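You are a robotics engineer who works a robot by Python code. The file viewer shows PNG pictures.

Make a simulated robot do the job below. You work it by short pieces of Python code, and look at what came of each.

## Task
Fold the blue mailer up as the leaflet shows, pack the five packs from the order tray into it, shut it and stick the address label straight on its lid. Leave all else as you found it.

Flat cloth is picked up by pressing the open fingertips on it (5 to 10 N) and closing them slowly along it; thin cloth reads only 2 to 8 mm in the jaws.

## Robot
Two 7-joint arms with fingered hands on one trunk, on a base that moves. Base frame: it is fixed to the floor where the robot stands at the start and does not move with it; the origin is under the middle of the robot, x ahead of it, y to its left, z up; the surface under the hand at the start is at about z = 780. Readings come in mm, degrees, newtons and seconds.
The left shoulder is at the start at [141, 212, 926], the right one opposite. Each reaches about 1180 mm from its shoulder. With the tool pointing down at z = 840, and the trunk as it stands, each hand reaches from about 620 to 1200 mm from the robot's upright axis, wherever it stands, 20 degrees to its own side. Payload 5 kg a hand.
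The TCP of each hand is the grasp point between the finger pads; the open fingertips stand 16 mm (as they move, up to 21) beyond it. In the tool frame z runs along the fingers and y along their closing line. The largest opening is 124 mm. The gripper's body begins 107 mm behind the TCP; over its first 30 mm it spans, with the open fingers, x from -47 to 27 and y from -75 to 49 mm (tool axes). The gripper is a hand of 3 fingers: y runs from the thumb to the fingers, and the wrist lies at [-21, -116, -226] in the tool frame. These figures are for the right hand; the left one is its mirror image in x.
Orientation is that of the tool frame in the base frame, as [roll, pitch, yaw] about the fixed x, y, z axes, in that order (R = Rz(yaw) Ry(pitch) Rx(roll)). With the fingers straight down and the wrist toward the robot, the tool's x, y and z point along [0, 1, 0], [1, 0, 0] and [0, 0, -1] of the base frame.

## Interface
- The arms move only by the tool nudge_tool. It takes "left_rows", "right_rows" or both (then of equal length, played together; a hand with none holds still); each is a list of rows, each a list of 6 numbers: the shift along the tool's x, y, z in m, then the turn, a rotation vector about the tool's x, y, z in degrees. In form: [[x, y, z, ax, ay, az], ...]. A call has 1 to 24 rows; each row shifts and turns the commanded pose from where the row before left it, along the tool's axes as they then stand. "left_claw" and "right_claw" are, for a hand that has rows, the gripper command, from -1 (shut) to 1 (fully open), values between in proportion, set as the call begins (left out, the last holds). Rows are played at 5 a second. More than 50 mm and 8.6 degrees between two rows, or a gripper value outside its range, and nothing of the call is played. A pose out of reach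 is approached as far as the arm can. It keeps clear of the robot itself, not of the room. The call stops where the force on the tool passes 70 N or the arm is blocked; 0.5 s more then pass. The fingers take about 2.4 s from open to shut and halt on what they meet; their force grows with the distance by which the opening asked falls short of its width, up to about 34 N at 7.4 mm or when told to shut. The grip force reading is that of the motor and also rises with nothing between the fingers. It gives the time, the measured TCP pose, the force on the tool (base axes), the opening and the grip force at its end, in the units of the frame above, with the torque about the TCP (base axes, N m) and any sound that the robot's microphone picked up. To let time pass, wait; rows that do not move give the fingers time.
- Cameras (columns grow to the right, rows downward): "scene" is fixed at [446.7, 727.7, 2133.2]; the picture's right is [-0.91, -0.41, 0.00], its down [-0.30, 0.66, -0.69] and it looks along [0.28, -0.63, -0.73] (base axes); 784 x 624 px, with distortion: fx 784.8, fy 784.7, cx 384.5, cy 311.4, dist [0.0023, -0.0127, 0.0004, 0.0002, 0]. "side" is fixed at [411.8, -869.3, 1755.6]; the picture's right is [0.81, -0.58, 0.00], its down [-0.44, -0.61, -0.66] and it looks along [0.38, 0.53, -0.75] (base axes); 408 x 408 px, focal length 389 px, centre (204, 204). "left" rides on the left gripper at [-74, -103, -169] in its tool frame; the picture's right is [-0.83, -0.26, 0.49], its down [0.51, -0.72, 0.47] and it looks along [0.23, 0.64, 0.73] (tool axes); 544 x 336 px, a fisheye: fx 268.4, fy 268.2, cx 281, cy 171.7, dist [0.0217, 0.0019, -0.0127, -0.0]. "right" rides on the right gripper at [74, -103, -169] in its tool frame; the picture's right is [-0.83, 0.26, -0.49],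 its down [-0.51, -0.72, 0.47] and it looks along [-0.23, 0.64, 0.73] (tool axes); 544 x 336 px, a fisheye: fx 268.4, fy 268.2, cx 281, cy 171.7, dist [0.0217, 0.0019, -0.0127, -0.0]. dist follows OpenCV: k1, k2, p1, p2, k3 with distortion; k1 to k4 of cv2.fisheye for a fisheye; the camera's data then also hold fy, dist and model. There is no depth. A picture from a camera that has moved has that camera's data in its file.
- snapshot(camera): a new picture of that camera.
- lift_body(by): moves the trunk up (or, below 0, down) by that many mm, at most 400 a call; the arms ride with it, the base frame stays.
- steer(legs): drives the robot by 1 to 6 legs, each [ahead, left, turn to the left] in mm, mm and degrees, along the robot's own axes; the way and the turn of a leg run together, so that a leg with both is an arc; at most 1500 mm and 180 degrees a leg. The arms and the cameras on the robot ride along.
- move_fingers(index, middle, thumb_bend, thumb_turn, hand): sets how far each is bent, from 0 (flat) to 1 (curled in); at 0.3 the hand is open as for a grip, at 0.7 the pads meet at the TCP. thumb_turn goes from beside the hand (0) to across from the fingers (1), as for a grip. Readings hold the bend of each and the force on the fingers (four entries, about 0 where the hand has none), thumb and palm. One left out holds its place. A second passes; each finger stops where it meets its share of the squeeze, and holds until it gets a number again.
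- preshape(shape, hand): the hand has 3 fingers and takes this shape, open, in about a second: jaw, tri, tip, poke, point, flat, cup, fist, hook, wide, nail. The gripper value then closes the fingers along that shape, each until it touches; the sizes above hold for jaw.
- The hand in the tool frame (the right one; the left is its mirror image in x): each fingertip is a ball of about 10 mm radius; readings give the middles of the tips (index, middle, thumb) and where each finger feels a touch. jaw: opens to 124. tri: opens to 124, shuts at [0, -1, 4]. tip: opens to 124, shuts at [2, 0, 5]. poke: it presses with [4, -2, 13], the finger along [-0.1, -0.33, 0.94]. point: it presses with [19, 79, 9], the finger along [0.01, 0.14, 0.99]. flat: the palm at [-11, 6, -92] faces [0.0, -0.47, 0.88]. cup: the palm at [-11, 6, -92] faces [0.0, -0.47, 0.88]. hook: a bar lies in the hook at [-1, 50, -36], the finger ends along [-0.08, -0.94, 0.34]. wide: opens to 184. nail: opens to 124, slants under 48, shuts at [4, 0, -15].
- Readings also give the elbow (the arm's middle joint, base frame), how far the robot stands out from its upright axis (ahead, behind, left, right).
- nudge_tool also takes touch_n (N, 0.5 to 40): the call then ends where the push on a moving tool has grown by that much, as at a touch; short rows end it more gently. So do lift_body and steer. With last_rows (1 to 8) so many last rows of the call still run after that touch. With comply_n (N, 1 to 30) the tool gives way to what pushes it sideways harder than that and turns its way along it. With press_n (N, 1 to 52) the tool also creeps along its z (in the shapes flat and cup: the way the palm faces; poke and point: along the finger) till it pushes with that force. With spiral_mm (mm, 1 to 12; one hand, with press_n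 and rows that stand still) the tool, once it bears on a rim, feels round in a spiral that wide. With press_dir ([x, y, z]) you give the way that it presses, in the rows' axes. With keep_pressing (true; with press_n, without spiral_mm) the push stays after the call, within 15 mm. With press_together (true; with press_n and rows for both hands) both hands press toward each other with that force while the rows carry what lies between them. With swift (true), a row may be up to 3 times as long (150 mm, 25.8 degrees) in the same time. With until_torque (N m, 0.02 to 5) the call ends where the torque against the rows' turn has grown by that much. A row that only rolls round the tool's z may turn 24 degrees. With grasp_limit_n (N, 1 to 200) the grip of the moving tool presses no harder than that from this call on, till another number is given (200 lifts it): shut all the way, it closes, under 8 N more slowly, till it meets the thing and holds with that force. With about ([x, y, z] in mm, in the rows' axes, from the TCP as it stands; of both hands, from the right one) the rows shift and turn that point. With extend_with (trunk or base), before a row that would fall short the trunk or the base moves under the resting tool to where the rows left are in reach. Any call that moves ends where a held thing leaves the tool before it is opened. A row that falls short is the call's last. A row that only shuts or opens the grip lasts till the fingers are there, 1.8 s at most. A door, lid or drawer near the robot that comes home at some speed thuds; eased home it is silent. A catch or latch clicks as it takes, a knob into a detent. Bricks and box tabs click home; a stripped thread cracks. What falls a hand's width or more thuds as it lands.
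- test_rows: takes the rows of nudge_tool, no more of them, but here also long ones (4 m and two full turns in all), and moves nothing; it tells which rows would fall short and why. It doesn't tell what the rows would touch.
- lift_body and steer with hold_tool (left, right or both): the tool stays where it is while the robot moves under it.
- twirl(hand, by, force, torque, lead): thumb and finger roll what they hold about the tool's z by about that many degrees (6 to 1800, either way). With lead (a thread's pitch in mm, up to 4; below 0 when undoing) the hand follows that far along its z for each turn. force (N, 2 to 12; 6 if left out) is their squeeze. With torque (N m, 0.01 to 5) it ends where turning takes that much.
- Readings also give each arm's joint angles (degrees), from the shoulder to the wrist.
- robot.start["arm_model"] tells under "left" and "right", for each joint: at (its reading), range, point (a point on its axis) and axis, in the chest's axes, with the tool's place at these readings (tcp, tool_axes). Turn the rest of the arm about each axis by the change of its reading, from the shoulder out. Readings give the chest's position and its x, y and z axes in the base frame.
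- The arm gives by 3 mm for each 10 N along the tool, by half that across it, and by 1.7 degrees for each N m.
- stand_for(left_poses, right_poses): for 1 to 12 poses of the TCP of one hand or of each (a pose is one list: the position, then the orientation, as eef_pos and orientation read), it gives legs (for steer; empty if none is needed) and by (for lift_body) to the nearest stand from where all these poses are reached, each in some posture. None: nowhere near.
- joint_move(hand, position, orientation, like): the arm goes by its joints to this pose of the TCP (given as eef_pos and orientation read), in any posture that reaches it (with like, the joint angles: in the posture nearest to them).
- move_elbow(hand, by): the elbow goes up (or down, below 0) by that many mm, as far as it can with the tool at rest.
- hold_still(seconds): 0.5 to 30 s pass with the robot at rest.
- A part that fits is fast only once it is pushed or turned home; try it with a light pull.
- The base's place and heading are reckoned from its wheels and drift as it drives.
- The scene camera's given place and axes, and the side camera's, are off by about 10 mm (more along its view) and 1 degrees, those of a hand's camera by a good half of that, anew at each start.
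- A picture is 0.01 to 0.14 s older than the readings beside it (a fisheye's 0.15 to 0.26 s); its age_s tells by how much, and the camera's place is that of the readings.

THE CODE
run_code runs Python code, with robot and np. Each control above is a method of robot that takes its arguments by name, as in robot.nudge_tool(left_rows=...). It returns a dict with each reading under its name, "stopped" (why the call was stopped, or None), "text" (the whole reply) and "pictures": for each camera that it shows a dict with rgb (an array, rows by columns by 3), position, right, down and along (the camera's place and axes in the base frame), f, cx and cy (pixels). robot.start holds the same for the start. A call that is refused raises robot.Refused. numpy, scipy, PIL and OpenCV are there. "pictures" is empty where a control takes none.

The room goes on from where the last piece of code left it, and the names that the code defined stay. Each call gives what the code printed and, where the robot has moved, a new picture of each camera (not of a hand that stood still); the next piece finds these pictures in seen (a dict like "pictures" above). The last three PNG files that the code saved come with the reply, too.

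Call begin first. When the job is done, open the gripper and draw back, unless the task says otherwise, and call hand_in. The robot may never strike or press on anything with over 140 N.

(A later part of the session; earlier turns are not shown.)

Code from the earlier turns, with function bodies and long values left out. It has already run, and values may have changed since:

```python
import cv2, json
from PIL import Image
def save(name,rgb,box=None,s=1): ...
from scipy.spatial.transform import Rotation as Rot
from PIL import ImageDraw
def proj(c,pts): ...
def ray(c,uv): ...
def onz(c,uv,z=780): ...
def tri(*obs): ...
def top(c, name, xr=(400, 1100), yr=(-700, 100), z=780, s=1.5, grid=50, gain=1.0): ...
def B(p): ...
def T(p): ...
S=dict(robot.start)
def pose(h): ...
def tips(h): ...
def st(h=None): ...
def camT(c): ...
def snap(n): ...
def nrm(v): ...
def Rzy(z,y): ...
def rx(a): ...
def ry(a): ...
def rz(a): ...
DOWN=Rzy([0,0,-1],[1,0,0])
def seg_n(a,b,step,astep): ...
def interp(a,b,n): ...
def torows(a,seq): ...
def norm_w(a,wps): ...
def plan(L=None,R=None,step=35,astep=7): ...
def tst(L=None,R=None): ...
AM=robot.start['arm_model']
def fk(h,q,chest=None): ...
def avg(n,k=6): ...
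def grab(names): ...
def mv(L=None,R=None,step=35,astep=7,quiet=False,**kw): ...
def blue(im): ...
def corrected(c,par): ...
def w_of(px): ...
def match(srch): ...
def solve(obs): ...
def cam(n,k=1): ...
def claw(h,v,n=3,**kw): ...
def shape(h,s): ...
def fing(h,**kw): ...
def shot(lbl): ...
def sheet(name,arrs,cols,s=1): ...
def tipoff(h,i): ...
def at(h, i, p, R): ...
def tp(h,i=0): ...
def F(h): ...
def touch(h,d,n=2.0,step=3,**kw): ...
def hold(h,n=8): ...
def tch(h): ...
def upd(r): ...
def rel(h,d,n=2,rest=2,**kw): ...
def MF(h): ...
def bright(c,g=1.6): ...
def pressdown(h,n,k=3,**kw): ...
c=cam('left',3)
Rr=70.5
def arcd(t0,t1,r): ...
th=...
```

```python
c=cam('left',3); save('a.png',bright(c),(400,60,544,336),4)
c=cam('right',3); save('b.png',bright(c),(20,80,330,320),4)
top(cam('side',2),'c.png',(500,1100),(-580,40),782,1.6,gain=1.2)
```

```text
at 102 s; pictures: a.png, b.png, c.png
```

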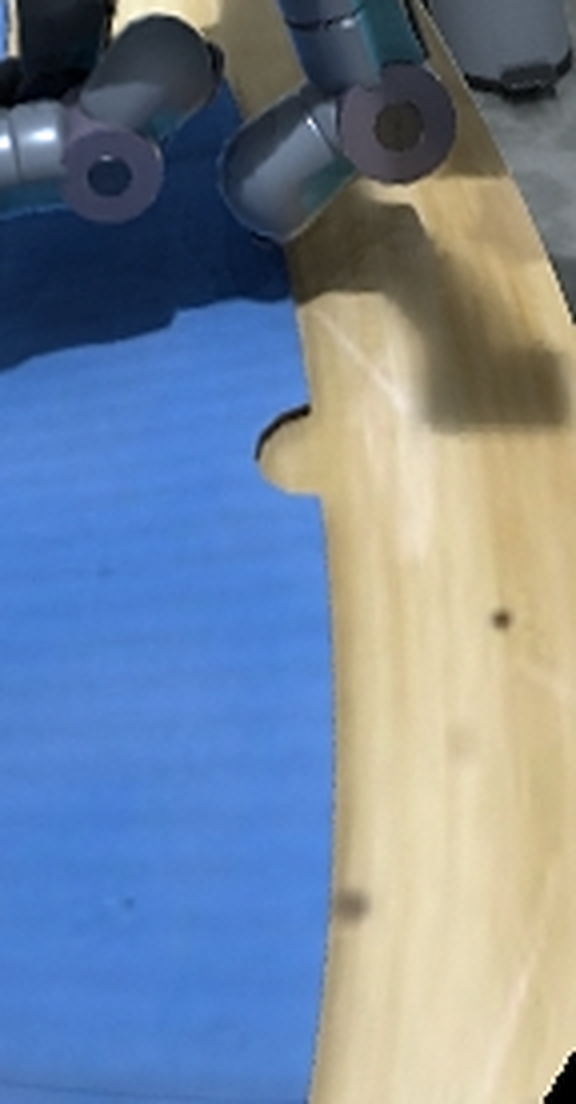

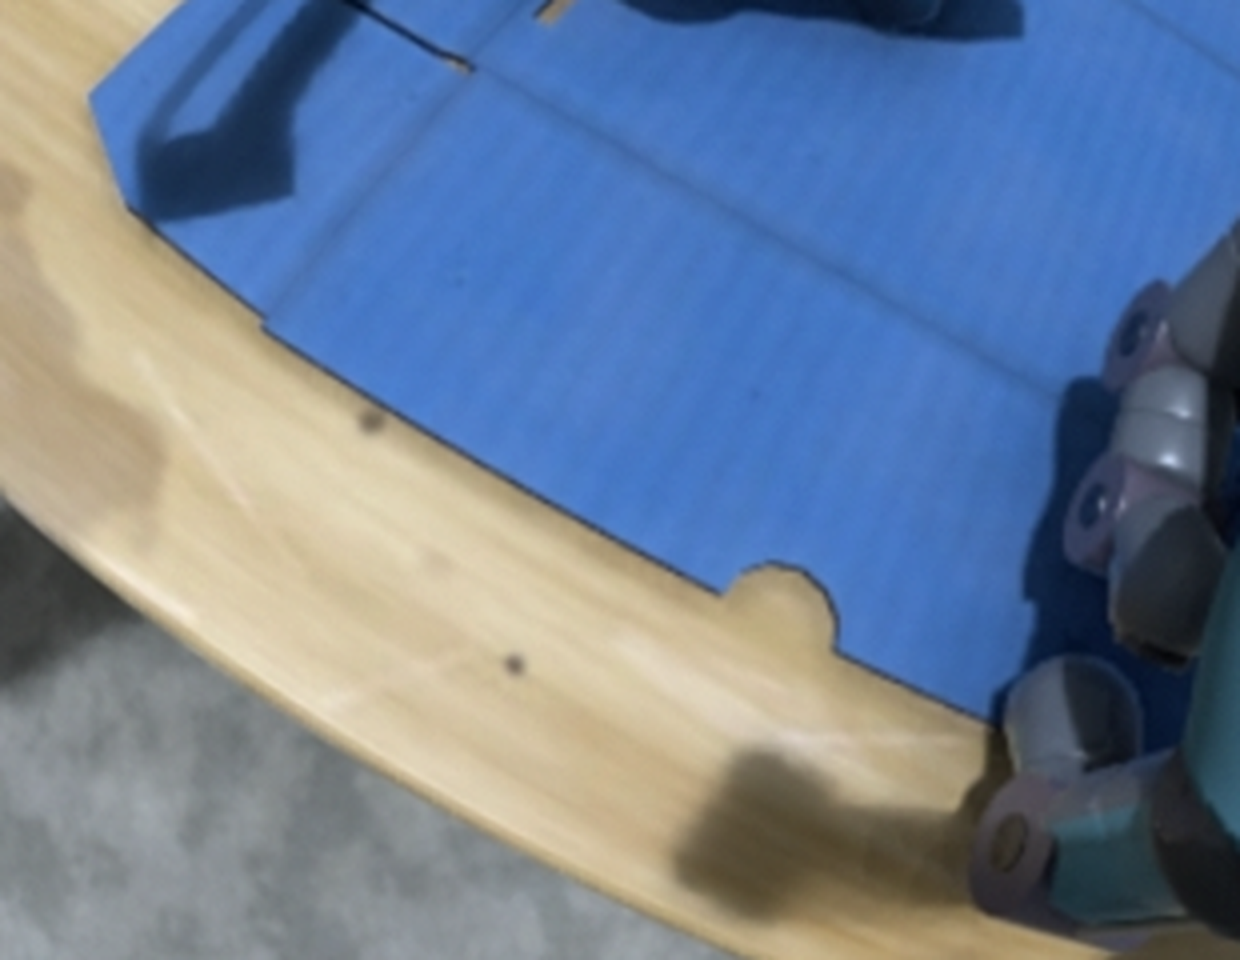

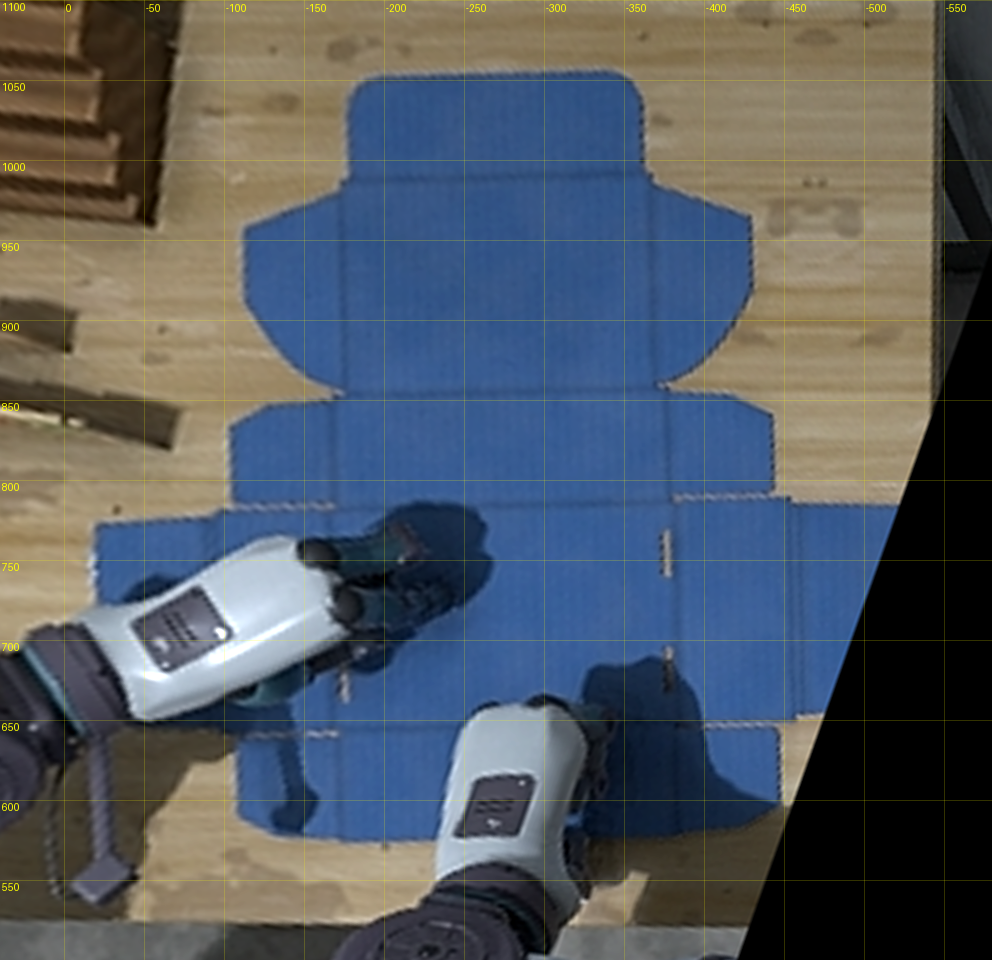

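```python
from scipy.spatial import cKDTree
def quadpts(a,b,c,d,s=12):
    a,b,c,d=map(lambda x:np.array(x,float),(a,b,c,d))
    n=int(max(np.linalg.norm(b-a),np.linalg.norm(c-d))/s)+2;m=int(max(np.linalg.norm(d-a),np.linalg.norm(c-b))/s)+2
    i,j=np.meshgrid(np.linspace(0,1,n),np.linspace(0,1,m));i=i.ravel()[:,None];j=j.ravel()[:,None]
    return (a*(1-i)+b*i)*(1-j)+(d*(1-i)+c*i)*j
OB={'penleaf':np.vstack([quadpts([539,83,780],[539,505,780],[693,505,1042],[693,83,1042]),quadpts([539,83,780],[735,83,780],[693,83,1042],[692,83,1042]),quadpts([735,83,780],[735,505,780],[693,505,1042],[693,83,1042])]),
 'shelf':np.vstack([quadpts([955,250,z],[955,-545,z],[1135,-545,z],[1135,250,z]) for z in(1070,1095)]),
 'mleaf':quadpts([975,-88,1095],[975,-515,1095],[1122,-515,1360],[1122,-88,1360]),
 'plates':np.vstack([quadpts([818,-66,780],[850,140,780],[850,140,845],[818,-66,845]),quadpts([880,-5,780],[890,190,780],[890,190,860],[880,-5,860])]),
 'stairs':np.vstack([quadpts([957,-58,780],[975,165,780],[1110,150,880],[1095,-75,880]),quadpts([957,-58,810],[975,165,810],[1080,150,880],[1070,-75,880])]),
 'table':quadpts([522,-540,780],[522,700,780],[1135,700,780],[1135,-540,780],20),
 'wall':quadpts([1135,-900,780],[1135,700,780],[1135,700,1500],[1135,-900,1500],25)}
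OT={k:cKDTree(v) for k,v in OB.items()}
def ik(h,p,R_,q0=None,n=12):
    q=np.array(S[h+'_joint angles'] if q0 is None else q0,float); lo,hi=np.array(AM[h]['range']).T
    p0,R0,_,_=fk(h,q)
    for pp,RR in interp((p0,R0),(np.array(p,float),R_),n)+[(np.array(p,float),R_)]*3:
        for it in range(2):
            a,b,pts,ax=fk(h,q)
            J=np.vstack([np.cross(ax,a-pts).T/300,ax.T]); e=np.r_[(pp-a)/300,Rot.from_matrix(RR@b.T).as_rotvec()]
            q=np.clip(q+np.degrees(J.T@np.linalg.solve(J@J.T+1e-4*np.eye(6),e)),lo,hi)
    a,b,_,_=fk(h,q); return q,np.linalg.norm(a-p)
def spheres(h,q):
    p,R_,pts,_=fk(h,q); m=-1 if h=='left' else 1; out=[]
    for t in np.linspace(0,1,8): out.append(('upper',pts[2]+(pts[3]-pts[2])*t,60))
    for t,r in zip(np.linspace(0,1,10),[70,60,50,50,55,70,80,80,60,60]): out.append(('fore',pts[3]+(pts[5]-pts[3])*t,r))
    for l,r in(([-21,-83,-181],45),([-15,-45,-145],42),([-10,-5,-115],35),([-5,30,-95],30),([74,-103,-169],22)): out.append(('cam' if l[0]==74 else 'hand',p+R_@(np.array(l)*[m,1,1]),r))
    return out
def clear(h,q=None):
    sp=spheres(h,S[h+'_joint angles'] if q is None else q); res={}
    for k,t in OT.items():
        d=t.query(np.array([s[1] for s in sp]))[0]-np.array([s[2] for s in sp]); i=d.argmin()
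        if d[i]<90: res[k]=(int(d[i]),sp[i][0])
    return res
def armgap(ql=None,qr=None):
    a=spheres('left',S['left_joint angles'] if ql is None else ql);b=spheres('right',S['right_joint angles'] if qr is None else qr)
    return min((int(np.linalg.norm(x[1]-y[1])-x[2]-y[2]),x[0],y[0]) for x in a for y in b)
def pred(h,ps):
    q,e=ik(h,*ps); print(h,'q',q.round().tolist(),'err %.1f'%e,clear(h,q)); return q
print(clear('left'),clear('right'),armgap())
for yaw,tl in((-55,-20),(-70,-20),(-80,-20),(-80,-10),(-90,-10),(-90,0)):
    print(yaw,tl,end=' '); q=pred('left',at('left',0,[750,-285,791],rz(yaw)@ry(tl)@DOWN)); print('   ',armgap(q))
```

```text
{'penleaf': (36, 'fore'), 'table': (82, 'hand')} {'table': (72, 'hand')} (80, 'hand', 'hand')
-55 -20 left q [95.0, 36.0, -74.0, 83.0, 87.0, -32.0, -22.0] err 0.0 {'penleaf': (58, 'fore'), 'table': (83, 'hand')}
    (65, 'hand', 'hand')
-70 -20 left q [93.0, 31.0, -67.0, 73.0, 106.0, -45.0, -52.0] err 0.0 {'penleaf': (38, 'fore'), 'table': (83, 'hand')}
    (68, 'hand', 'hand')
-80 -20 left q [94.0, 27.0, -65.0, 65.0, 113.0, -56.0, -65.0] err 0.0 {'penleaf': (34, 'fore'), 'plates': (85, 'fore'), 'table': (83, 'hand')}
    (69, 'hand', 'hand')
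-80 -10 left q [99.0, 26.0, -71.0, 65.0, 106.0, -58.0, -57.0] err 0.0 {'penleaf': (60, 'fore'), 'table': (83, 'hand')}
    (65, 'hand', 'hand')
-90 -10 left q [100.0, 23.0, -70.0, 57.0, 111.0, -67.0, -69.0] err 0.0 {'penleaf': (66, 'fore'), 'table': (83, 'hand')}
    (63, 'hand', 'hand')
-90 0 left q [104.0, 21.0, -76.0, 58.0, 104.0, -68.0, -63.0] err 0.0 {'table': (80, 'hand')}
    (59, 'hand', 'hand')
at 102 s; pictures: none, as the robot has not moved
```

```python
def place_hold(h,xy,R_,n,zup=812,i=0,ztop=800):
    k='L' if h=='left' else 'R'
    cur=tp(h,i); W=[]
    if cur[2]<zup-1: W.append(at(h,i,[cur[0],cur[1],zup],pose(h)[1]))
    W+= [at(h,i,[xy[0],xy[1],zup],R_),at(h,i,[xy[0],xy[1],ztop],R_)]
    mv(**{k:W},step=20,quiet=True)
    touch(h,[0,0,-18],2.5); hold(h,n); print('hold',tp(h,i),MF(h),clear(h))
RH=rz(-80)@ry(-8)@DOWN
place_hold('left',[745,-245],RH,20)
R2=ry(1)@DOWN
mv(R=[at('right',2,[560,-300,808],R2),at('right',2,[560,-300,798],R2)],step=10,astep=3,quiet=True)
touch('right',[0,0,-12],1.0,step=2); pressdown('right',3)
for i in range(12):
    r=rel('right',[2.5 if MF('right')[0]>-2.5 else 1.2,0,0]); 
    if i>2: print(tips('right')[2],MF('right'),tch('right'))
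    if abs(MF('right')[0])>10: break
```

```text
>> ["stopped in row 2 (left hand): the force on the tool changed by as much as was asked; the commanded pose now lies on the row's line, as far along as the tool got"]
hold [ 743.1 -241.7  792.9] [ 0.7  0.  13.4] {'penleaf': (38, 'fore'), 'table': (85, 'hand')}
  >> ["stopped in row 6 (right hand): the force on the tool changed by as much as was asked; the commanded pose now lies on the row's line, as far along as the tool got"]
[ 569.2 -297.5  791. ] [-2.3  0.2  3.9] [None, None, [576.4, -302.1, 779.0]]
[ 569.8 -298.5  790.9] [-6.1 -1.2  4.7] [None, None, [577.7, -303.7, 780.5]]
[ 570.2 -298.2  791.1] [-7.4 -0.7  6.5] [None, None, [577.6, -303.7, 781.2]]
[ 570.7 -299.   790.4] [-10.   -1.5   7.9] [None, None, [578.2, -302.0, 780.7]]
at 118 s; pictures: scene, right, left, side
```

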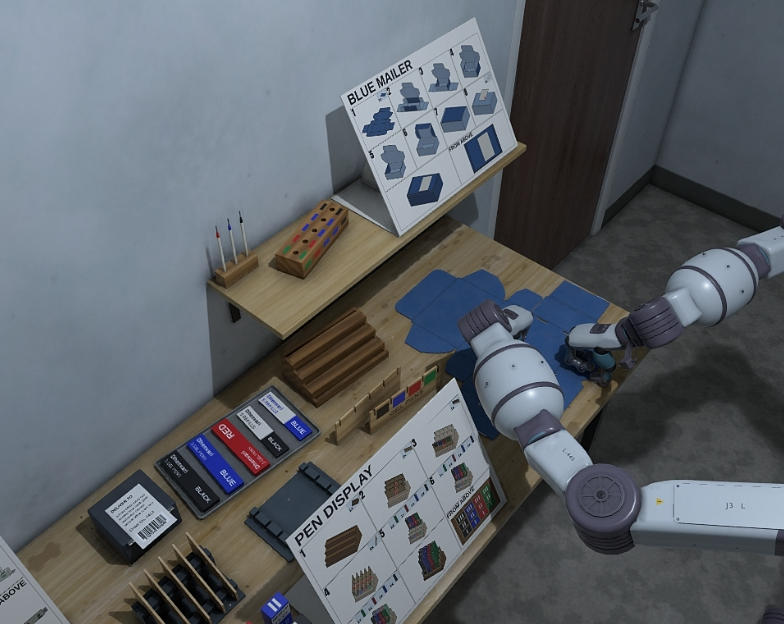

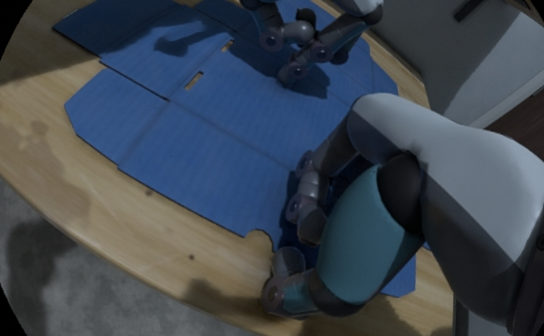

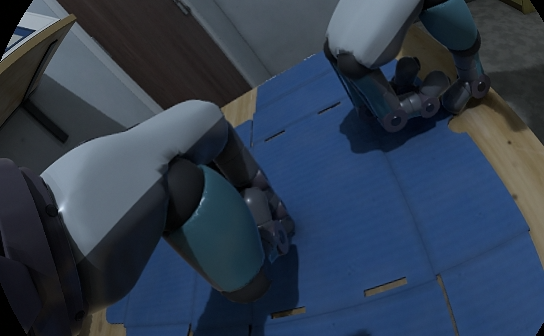

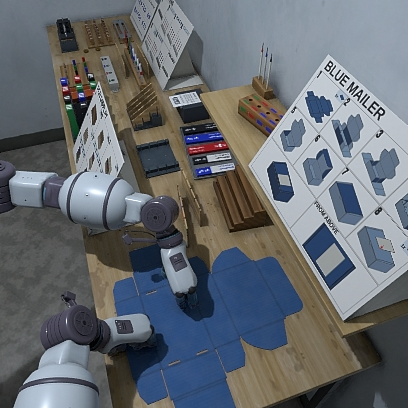

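```python
def nail_lift(h,i,inward,Rr,tmax,fr0=10,dth=2.0,z0=None,log=True):
    inward=nrm(inward); up=np.array([0,0,1.])
    if z0 is None: z0=tp(h,i)[2]
    for k in range(60):
        th=np.degrees(np.arcsin(np.clip((tp(h,i)[2]-z0)/Rr,0,1))); a=np.radians(th)
        rad=-inward*np.cos(a)+up*np.sin(a); tan=inward*np.sin(a)+up*np.cos(a); f=MF(h)
        if log: print('th %.1f rad %.1f tan %.2f'%(th,f@rad,f@tan),tp(h,i))
        if th>=tmax: return True
        if f@rad<1.5 and k>0: print('lost'); return False
        s=Rr*np.radians(dth if th<12 else dth*1.6)
        rel(h,tan*s-rad*(np.clip((fr0-f@rad)*0.35,-1,1.5)+s*s/2/Rr),n=2,rest=3)
nail_lift('right',2,[1,0,0],70.5,40,z0=791)
```

```text
th 0.0 rad 10.0 tan 7.89 [ 570.7 -299.   790.4]
th 1.0 rad 7.3 tan 2.83 [ 569.8 -298.4  792.2]
th 0.0 rad 6.9 tan -0.08 [ 571.2 -298.6  791. ]
th 2.1 rad 8.6 tan -0.65 [ 571.3 -299.4  793.6]
th 3.6 rad 9.0 tan -1.40 [ 569.7 -299.   795.5]
th 5.3 rad 9.1 tan -1.91 [ 570.4 -299.9  797.5]
th 8.9 rad 8.1 tan -2.28 [ 572.4 -299.5  802. ]
th 8.6 rad 9.5 tan -2.45 [ 571.8 -299.3  801.6]
th 10.7 rad 8.9 tan -2.63 [ 573.3 -300.5  804.1]
th 12.0 rad 8.7 tan -2.81 [ 575.3 -300.4  805.7]
th 16.0 rad 9.9 tan -3.68 [ 575.1 -299.5  810.4]
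th 18.7 rad 9.9 tan -3.79 [ 576.4 -299.5  813.6]
th 21.8 rad 10.4 tan -4.03 [ 579.3 -298.9  817.2]
th 27.5 rad 4.6 tan -2.09 [ 588.6 -296.9  823.5]
th 30.0 rad 0.2 tan 0.12 [ 590.4 -296.8  826.3]
lost
at 134 s; pictures: scene, right, side
```

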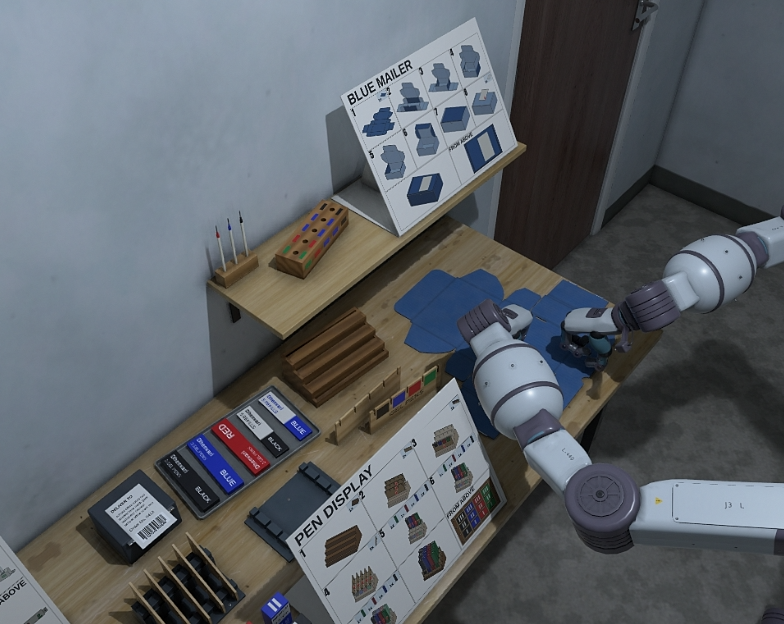

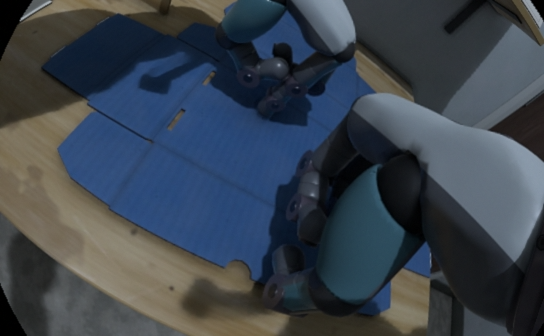

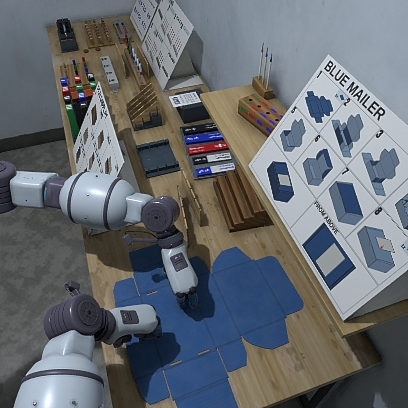

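```python
# flat layout: a ahead, b left, origin = middle of the base
def mir(pl,sa=1,sb=1): return [(a*sa,b*sb) for a,b in pl]
ear=[(72,105.5),(73,170),(123.5,170),(136,145),(138.5,105.5)]
wing=[(141,97.5),(147,116),(156,130),(172,145),(200,160),(247,160),(268,97.5)]
PAN={'base':(None,None,[(-69.5,-108),(-69.5,108),(69.5,108),(69.5,-108)]),
 'F':('base',((-69.5,0),(-1,0)),[(-69.5,-105.5),(-69.5,105.5),(-140,105.5),(-140,10),(-133,8),(-129.5,0),(-133,-8),(-140,-10),(-140,-105.5)]),
 'Bk':('base',((69.5,0),(1,0)),[(69.5,-105.5),(69.5,105.5),(139.5,105.5),(139.5,-105.5)]),
 'lid':('Bk',((139.5,0),(1,0)),[(139.5,-97.5),(139.5,97.5),(274,97.5),(274,-97.5)]),
 'tuck':('lid',((274,0),(1,0)),[(274,-92.5),(274,92.5),(322,92.5),(334,87.5),(340,75),(340,-75),(334,-87.5),(322,-92.5)])}
for s_,sg in(('L',1),('R',-1)):
    PAN['eF'+s_]=('F',((0,105.5*sg),(0,sg)),mir(ear,-1,sg)); PAN['eB'+s_]=('Bk',((0,105.5*sg),(0,sg)),mir(ear,1,sg))
    PAN['w'+s_]=('lid',((0,97.5*sg),(0,sg)),mir(wing,1,sg))
    PAN['o'+s_]=('base',((0,108*sg),(0,sg)),mir([(-70.5,108),(-70.5,180),(70.5,180),(70.5,108)],1,sg))
    PAN['s'+s_]=('o'+s_,((0,180*sg),(0,sg)),mir([(-66,180),(-66,186),(66,186),(66,180)],1,sg))
    PAN['i'+s_]=('s'+s_,((0,186*sg),(0,sg)),mir([(-66,186),(-64,256),(64,256),(66,186)],1,sg))
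M={k:0. for k in PAN if k!='base'}; M.update(u=716.,v=-274.,yaw=1.5,z=781.5)
def frames(M):
    Fm={'base':(rz(M['yaw']),np.array([M['u'],M['v'],M['z']]))}
    for k,(par,hg,_) in PAN.items():
        if par is None: continue
        Rp,tp_=Fm[par]; p=np.array([*hg[0],0.]); ax=np.cross([*hg[1],0.],[0,0,1.])
        Rh=Rot.from_rotvec(ax*np.radians(M[k])).as_matrix()
        Fm[k]=(Rp@Rh,tp_+Rp@(p-Rh@p))
    return Fm
def W(k,a,b,n=0,m=None,**kw):
    Rm,t=frames({**(m or M),**kw})[k]; return Rm@np.array([a,b,n],float)+t
def bx(a,b,z): # box frame, z over the table
    return rz(M['yaw'])@np.array([a,b,0.])+[M['u'],M['v'],780+z]
ES={}
for k,(_,_,pl) in PAN.items():
    pts=[];dr=[]
    for p,q in zip(pl,pl[1:]+pl[:1]):
        p=np.array([*p,0.]);q=np.array([*q,0.]);n=max(1,int(np.linalg.norm(q-p)/5))
        for t in (np.arange(n)+.5)/n: pts.append(p+(q-p)*t);dr.append(nrm(q-p))
    ES[k]=(np.array(pts),np.array(dr))
def grads(c,sig=0.8):
    f=cv2.GaussianBlur(c['rgb'].astype(np.float32),(0,0),sig)
    ch=[(f[...,2]-f[...,0])/(f[...,2]+f[...,0]+10)*2.0, np.log(f[...,2]+8)]
    c['G']=[(cv2.Sobel(x,cv2.CV_32F,1,0)/8,cv2.Sobel(x,cv2.CV_32F,0,1)/8) for x in ch]; return c
def score(M,cams,pans):
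    Fm=frames(M); P_=np.vstack([ES[k][0]@Fm[k][0].T+Fm[k][1] for k in pans]);D_=np.vstack([ES[k][1]@Fm[k][0].T for k in pans]); s=0
    for c in cams:
        if 'G' not in c: grads(c)
        uv=proj(c,P_);d=proj(c,P_+D_)-uv;d/=np.linalg.norm(d,axis=1,keepdims=True)+1e-9
        x=uv[:,0:1].astype(np.float32);y=uv[:,1:2].astype(np.float32);tot=0
        for gx,gy in c['G']:
            a=cv2.remap(gx,x,y,cv2.INTER_LINEAR)[:,0];b=cv2.remap(gy,x,y,cv2.INTER_LINEAR)[:,0]
            tot=tot+np.maximum(np.abs(a*d[:,1]-b*d[:,0])-1.5*np.abs(a*d[:,0]+b*d[:,1]),0)
        s+=np.tanh(tot/0.15).sum()
    return s
def kids(k): return [k]+[j for c in PAN if PAN[c][0]==k for j in kids(c)]
def scan(cams,k,lo,hi,pans=None,st_=0.5):
    xs=np.arange(lo,hi+1e-6,st_); ss=np.array([score({**M,k:x},cams,pans or [k]) for x in xs]); M[k]=float(xs[ss.argmax()]); return M[k],round(float(ss.max()/np.median(ss)),2)
from scipy.optimize import minimize
def refine(cams,keys,pans=None,span=2.0):
    pans=pans or list(PAN); x0=np.array([M[k] for k in keys]); sc_=np.array([0.4 if k=='yaw' else 1 for k in keys])*span
    r=minimize(lambda x:-score({**M,**dict(zip(keys,x))},cams,pans),x0,method='Nelder-Mead',options=dict(initial_simplex=np.vstack([x0,x0+np.diag(sc_)]),xatol=0.05,fatol=0.05,maxfev=150*len(keys)))
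    M.update(dict(zip(keys,map(float,r.x)))); return {k:round(M[k],1) for k in keys}
def findbase(cams,pans,r=12,ry_=4):
    best=max((score({**M,'u':M['u']+du,'v':M['v']+dv,'yaw':M['yaw']+dy},cams,pans),du,dv,dy) for du in np.arange(-r,r+1,2.) for dv in np.arange(-r,r+1,2.) for dy in np.arange(-ry_,ry_+.1,1.))
    M['u']+=best[1];M['v']+=best[2];M['yaw']+=best[3]; return refine(cams,['u','v','yaw'],pans,1)
def overlay(c,name=None,box=None,s=2,g=1.5,pans=None,pts=None):
    H,W_=c['rgb'].shape[:2]; Fm=frames(M)
    if box=='auto':
        uv=np.vstack([proj(c,ES[k][0]@Fm[k][0].T+Fm[k][1]) for k in PAN]); box=(max(0,int(uv[:,0].min()-25)),max(0,int(uv[:,1].min()-25)),min(W_,int(uv[:,0].max()+25)),min(H,int(uv[:,1].max()+25)))
    box=box or (0,0,W_,H)
    I=Image.fromarray(bright(c,g)).crop(box); I=I.resize((int(I.width*s),int(I.height*s)),Image.LANCZOS); D=ImageDraw.Draw(I)
    for k in (PAN if pans is None else pans):
        for u,v in (proj(c,ES[k][0]@Fm[k][0].T+Fm[k][1])+0.5-box[:2])*s: D.rectangle([u-.5,v-.5,u+.5,v+.5],fill=(255,220,0))
    if pts is not None:
        for u,v in (proj(c,pts)+0.5-box[:2])*s: D.ellipse([u-3,v-3,u+3,v+3],outline=(255,0,0))
    if name: I.save(name)
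    return np.array(I)
def cams4(): return [cam(n) for n in('scene','side','left','right')]
C=cams4(); flat=[k for k in PAN if k not in('F','eFL','eFR')]
print(findbase(C,flat,6,2)); print(scan(C,'F',-2,30,kids('F')))
overlay(C[2],'a.png',(200,0,544,336),3); overlay(C[3],'b.png',(20,0,440,336),3)
```

```text
{'u': 714.8, 'v': -278.2, 'yaw': 1.8}
(-1.5, 1.15)
at 134 s; pictures: a.png, b.png
```

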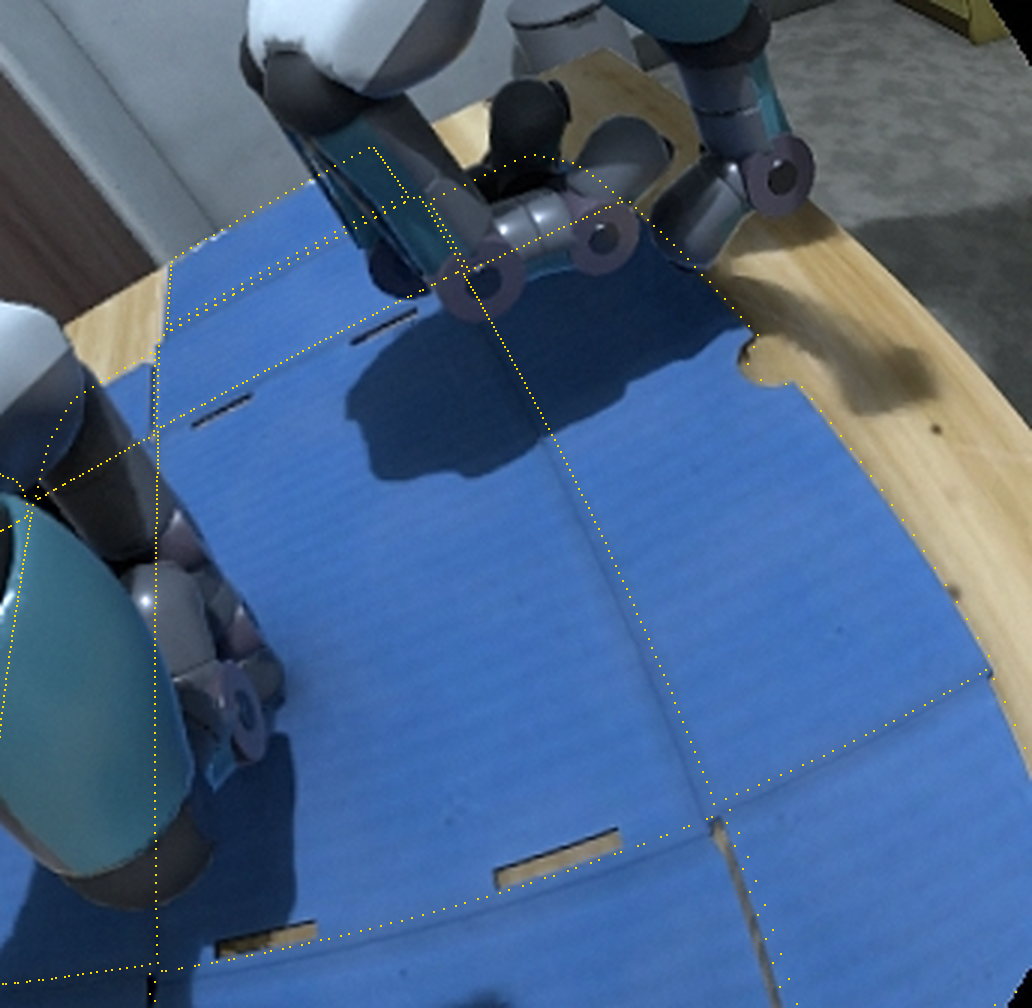

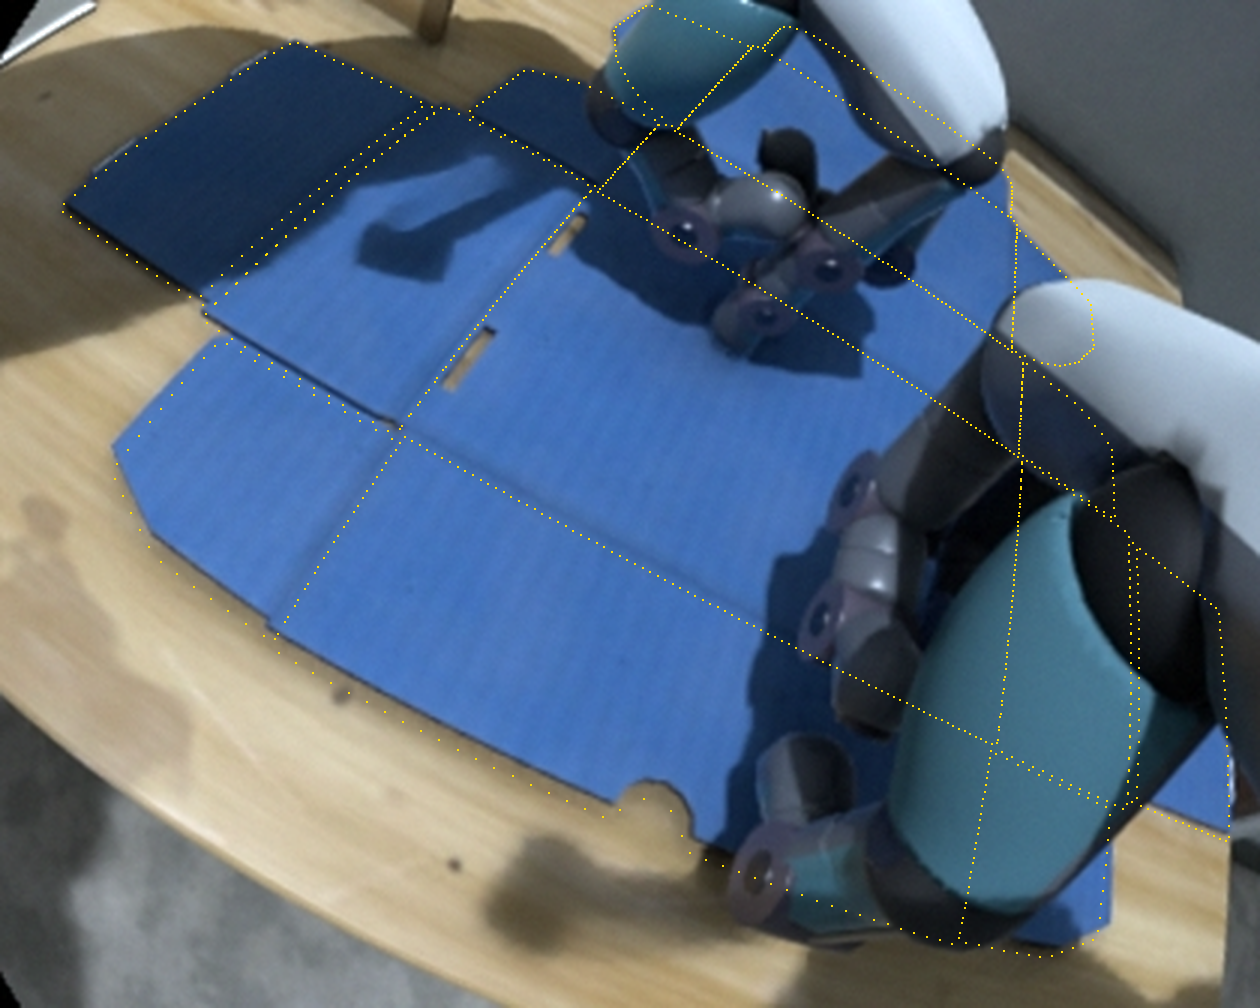

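```python
mv(R=[at('right',2,[558,-305,815],R2),at('right',2,[558,-305,798],R2)],step=10,astep=3,quiet=True)
touch('right',[0,0,-12],1.0,step=2); pressdown('right',2)
for i in range(14):
    r=rel('right',[2.5 if MF('right')[0]>-2.5 else 1.2,0,0]); 
    if i>2: print(tips('right')[2],MF('right'),tch('right'))
    if abs(MF('right')[0])>6: break
c=cam('left',2); save('a.png',bright(c),(380,0,544,180),6)
```

```text
>> ["stopped in row 6 (right hand): the force on the tool changed by as much as was asked; the commanded pose now lies on the row's line, as far along as the tool got"]
[ 568.  -306.2  791.3] [-1.8 -0.2  4.1] [None, None, [573.8, -309.7, 779.5]]
[ 569.6 -307.1  792.1] [-1.8 -0.1  4.4] [None, None, [575.1, -310.8, 780.2]]
[ 571.3 -306.6  793.5] [-2.1 -0.2  2.9] [None, None, [578.7, -308.6, 784.0]]
[ 572.1 -306.4  791.3] [-5.5  0.1  5.2] [None, None, [579.7, -309.5, 785.4]]
[ 572.1 -306.5  789.8] [-7.2 -0.7  5.3] [None, None, [580.6, -307.9, 783.2]]
at 145 s; pictures: scene, right, side, a.png
```

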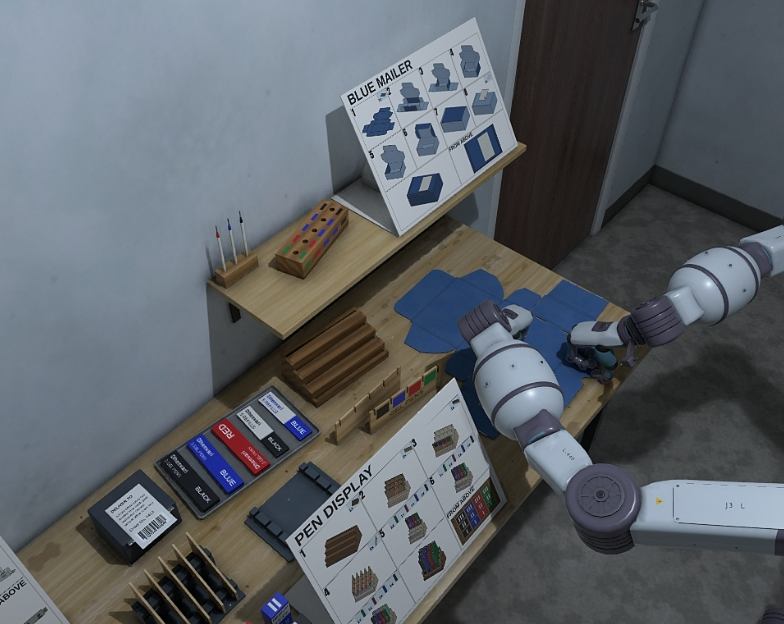

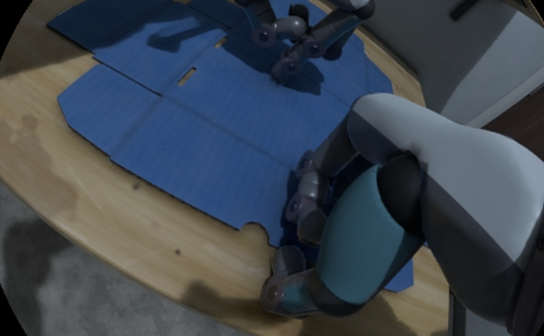

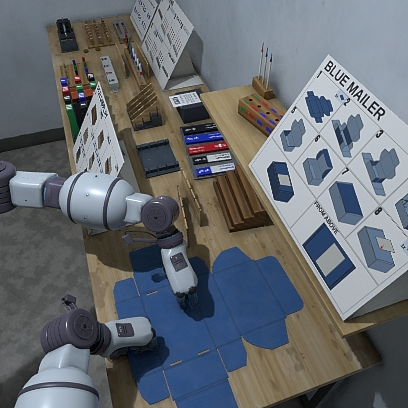

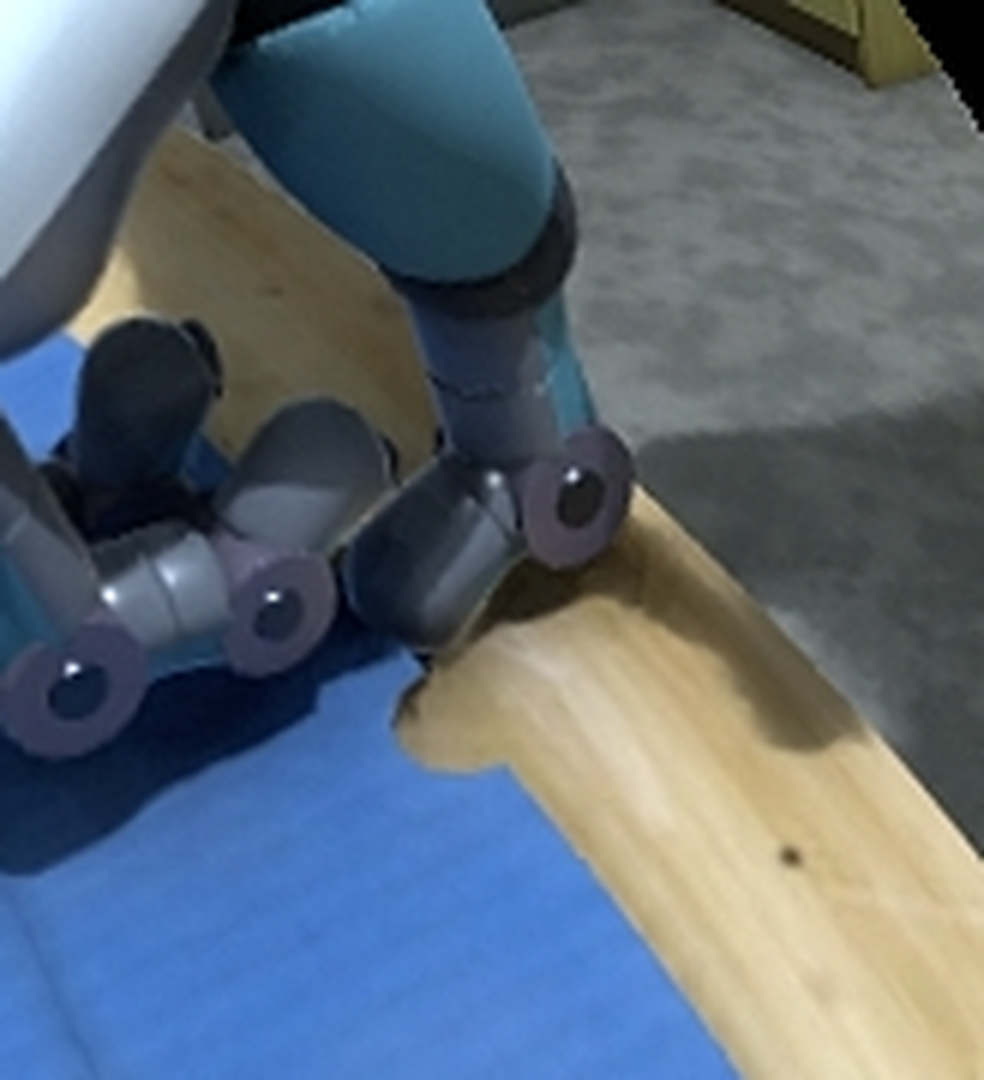

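```python
nail_lift('right',2,[1,0,0],68,50,fr0=7,dth=3,z0=789)
print(tch('right'))
```

```text
th 0.7 rad 7.2 tan 5.18 [ 572.1 -306.5  789.8]
th 2.0 rad 6.3 tan 0.54 [ 572.4 -306.5  791.4]
th 5.6 rad 3.9 tan -0.15 [ 574.5 -305.9  795.7]
th 7.4 rad 6.4 tan -0.86 [ 573.5 -305.7  797.8]
th 11.3 rad 6.4 tan -1.55 [ 574.8 -306.6  802.3]
th 12.3 rad 7.6 tan -1.66 [ 573.9 -306.9  803.5]
th 18.3 rad 6.4 tan -2.62 [ 576.4 -306.3  810.4]
th 22.1 rad 5.9 tan -3.56 [ 577.7 -306.7  814.6]
th 27.6 rad 6.6 tan -4.15 [ 579.6 -307.   820.5]
th 33.3 rad 7.2 tan -4.81 [ 583.4 -307.2  826.3]
th 37.0 rad 7.1 tan -4.33 [ 586.6 -305.9  830. ]
th 43.1 rad 7.2 tan -4.32 [ 590.5 -306.1  835.5]
th 49.2 rad 7.7 tan -4.57 [ 595.4 -306.1  840.5]
th 53.4 rad 6.6 tan -4.30 [ 598.9 -305.6  843.6]
[None, None, [607.1, -307.6, 834.3]]
at 160 s; pictures: scene, right, side
```

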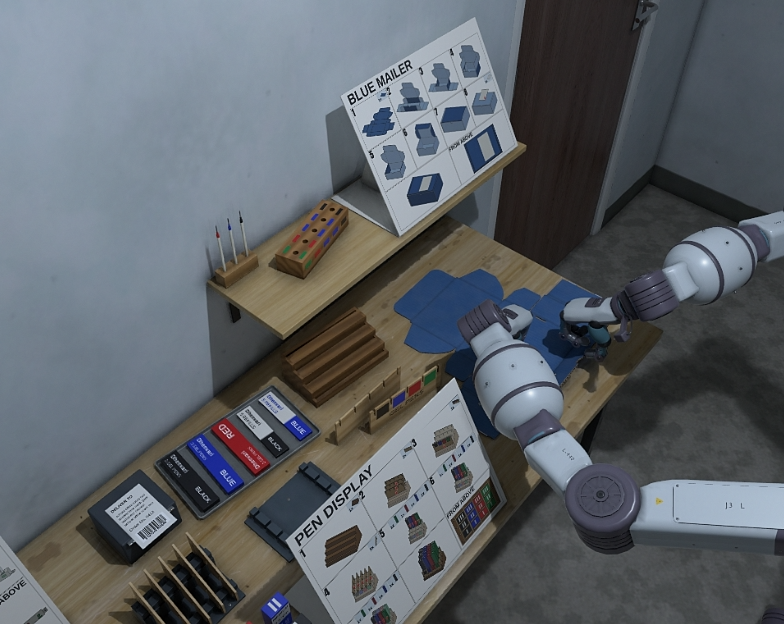

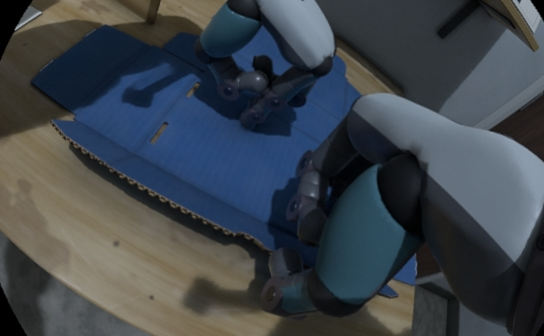

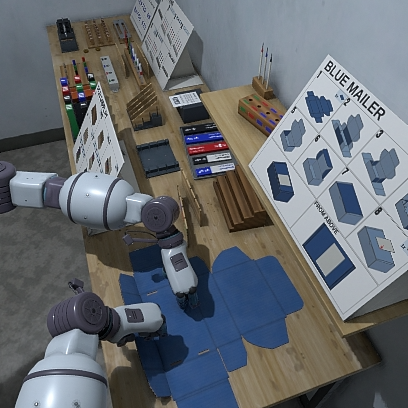

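```python
def fitshow(keys,rng,views=('left','right'),base=None,s=2):
    global C
    C=cams4()
    if base: print(refine(C,['u','v','yaw'],base,2))
    for k,(lo,hi) in zip(keys,rng): print(k,scan(C,k,lo,hi))
C=cams4(); print(refine(C,['u','v','yaw'],flat,2),scan(C,'F',35,70,kids('F')))
a=overlay(C[3],None,(20,0,440,336),2)
mv(R=[pose('right')[0]+[-20,0,-10],pose('right')[0]+[-50,0,-10]],step=5,quiet=True); robot.hold_still(seconds=1)
C=cams4(); print(scan(C,'F',0,60,kids('F')))
robot.hold_still(seconds=10)
C=cams4(); print(scan(C,'F',0,60,kids('F')))
sheet('a.png',[a,overlay(C[3],None,(20,0,440,336),2)],2)
```

```text
{'u': 715.5, 'v': -278.6, 'yaw': 2.3} (53.0, 1.88)
(27.5, 1.76)
(27.5, 1.78)
at 174 s; pictures: scene, right, side, a.png
```

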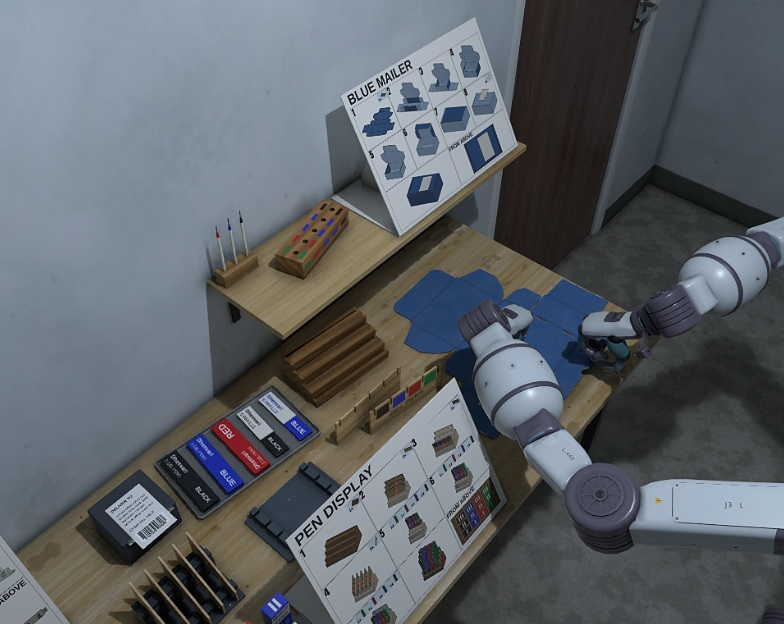

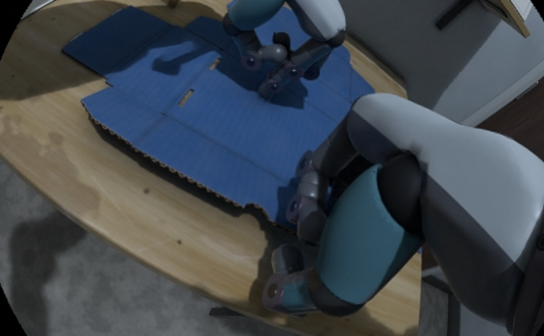

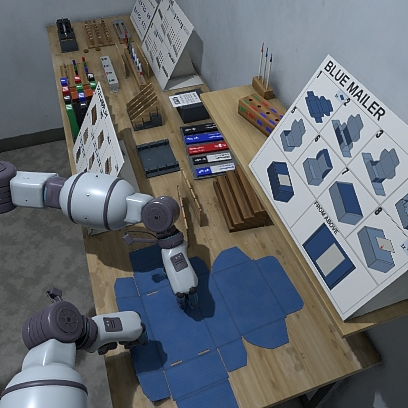

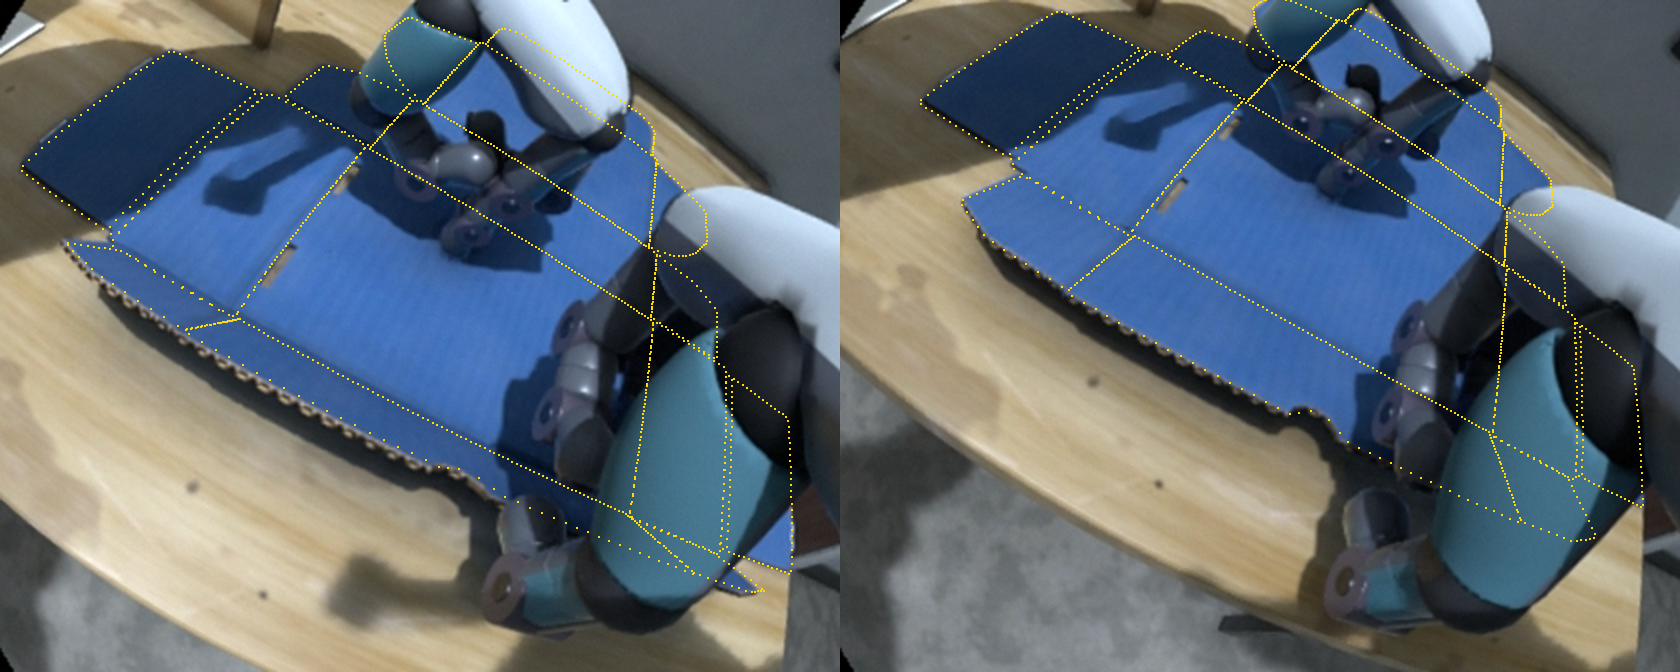

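```python
def arc(h,i,k,ab,angs,Rf,n=-12,step=8,log=True,chunk=3,fmax=16,extra=None):
    key='L' if h=='left' else 'R'
    angs=list(angs)
    for j in range(0,len(angs),chunk):
        Wp=[at(h,i,W(k,*ab,n,**{k:t},**(extra(t) if extra else {})),Rf(t) if callable(Rf) else Rf) for t in angs[j:j+chunk]]
        Wp+=[Wp[-1]]*2
        r=mv(**{key:Wp},step=step,astep=4,quiet=True); t=angs[j:j+chunk][-1]
        nn=frames({**M,k:t,**(extra(t) if extra else {})})[k][0][:,2]; f=MF(h)
        if log: print('%s %.0f  fn %.1f'%(k,t,-f@nn),f,tp(h,i),tch(h))
        if r['stopped'] or np.linalg.norm(f)>fmax: print('halt'); return False
    return True
Rf=lambda t: ry(-np.interp(t,[25,60,118],[10,25,35]))@DOWN
p0=W('F',-128,-72,-12,F=25); print(p0)
mv(R=[at('right',2,[550,-350,815],Rf(25)),at('right',2,[565,-350,797],Rf(25))],step=15,quiet=True)
mv(R=[at('right',2,[585,-352,799],Rf(25))],step=5,quiet=True); print(F('right'),tch('right'))
arc('right',2,'F',(-128,-72),np.arange(35,117.1,(117-35)/14),Rf)
C=cams4(); print(scan(C,'F',100,130,kids('F')),armgap())
overlay(C[2],'a.png',(200,0,544,336),2.5)
```

```text
[ 590.8 -355.6  795.3]
[-0.   0.7 -0.9] [None, None, [589.5, -352.1, 809.8]]
F 47  fn 2.9 [-1.4  0.3 -2.8] [ 599.7 -356.1  814.1] [None, None, [605.8, -355.0, 821.3]]
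F 64  fn 3.2 [-1.9  0.8 -3.6] [ 612.8 -354.   827. ] [None, None, [619.6, -353.8, 832.1]]
F 82  fn 3.0 [-2.5 -0.6 -3.6] [ 628.1 -352.3  840.2] [None, None, [639.6, -354.1, 839.0]]
  >> ['right hand out of reach, approached as far as the arm can: row 1 (row 1: joint 3, 5 at its end (1 is at the shoulder); short by 7.0 mm and 3.0 degrees)']
F 99  fn 2.1 [-2.6 -0.7 -3. ] [ 628.1 -352.3  840.2] [None, None, [639.6, -354.3, 838.5]]
  >> ['right hand out of reach, approached as far as the arm can: row 2 (row 2: joint 3, 5 at its end (1 is at the shoulder); short by 6.0 mm and 2.0 degrees)']
F 117  fn 2.6 [-3.8 -1.3 -1.8] [ 634.6 -351.4  841.8] [None, None, [647.3, -356.9, 835.9]]
(100.0, 1.29) (97, 'hand', 'hand')
at 182 s; pictures: scene, right, side, a.png
```

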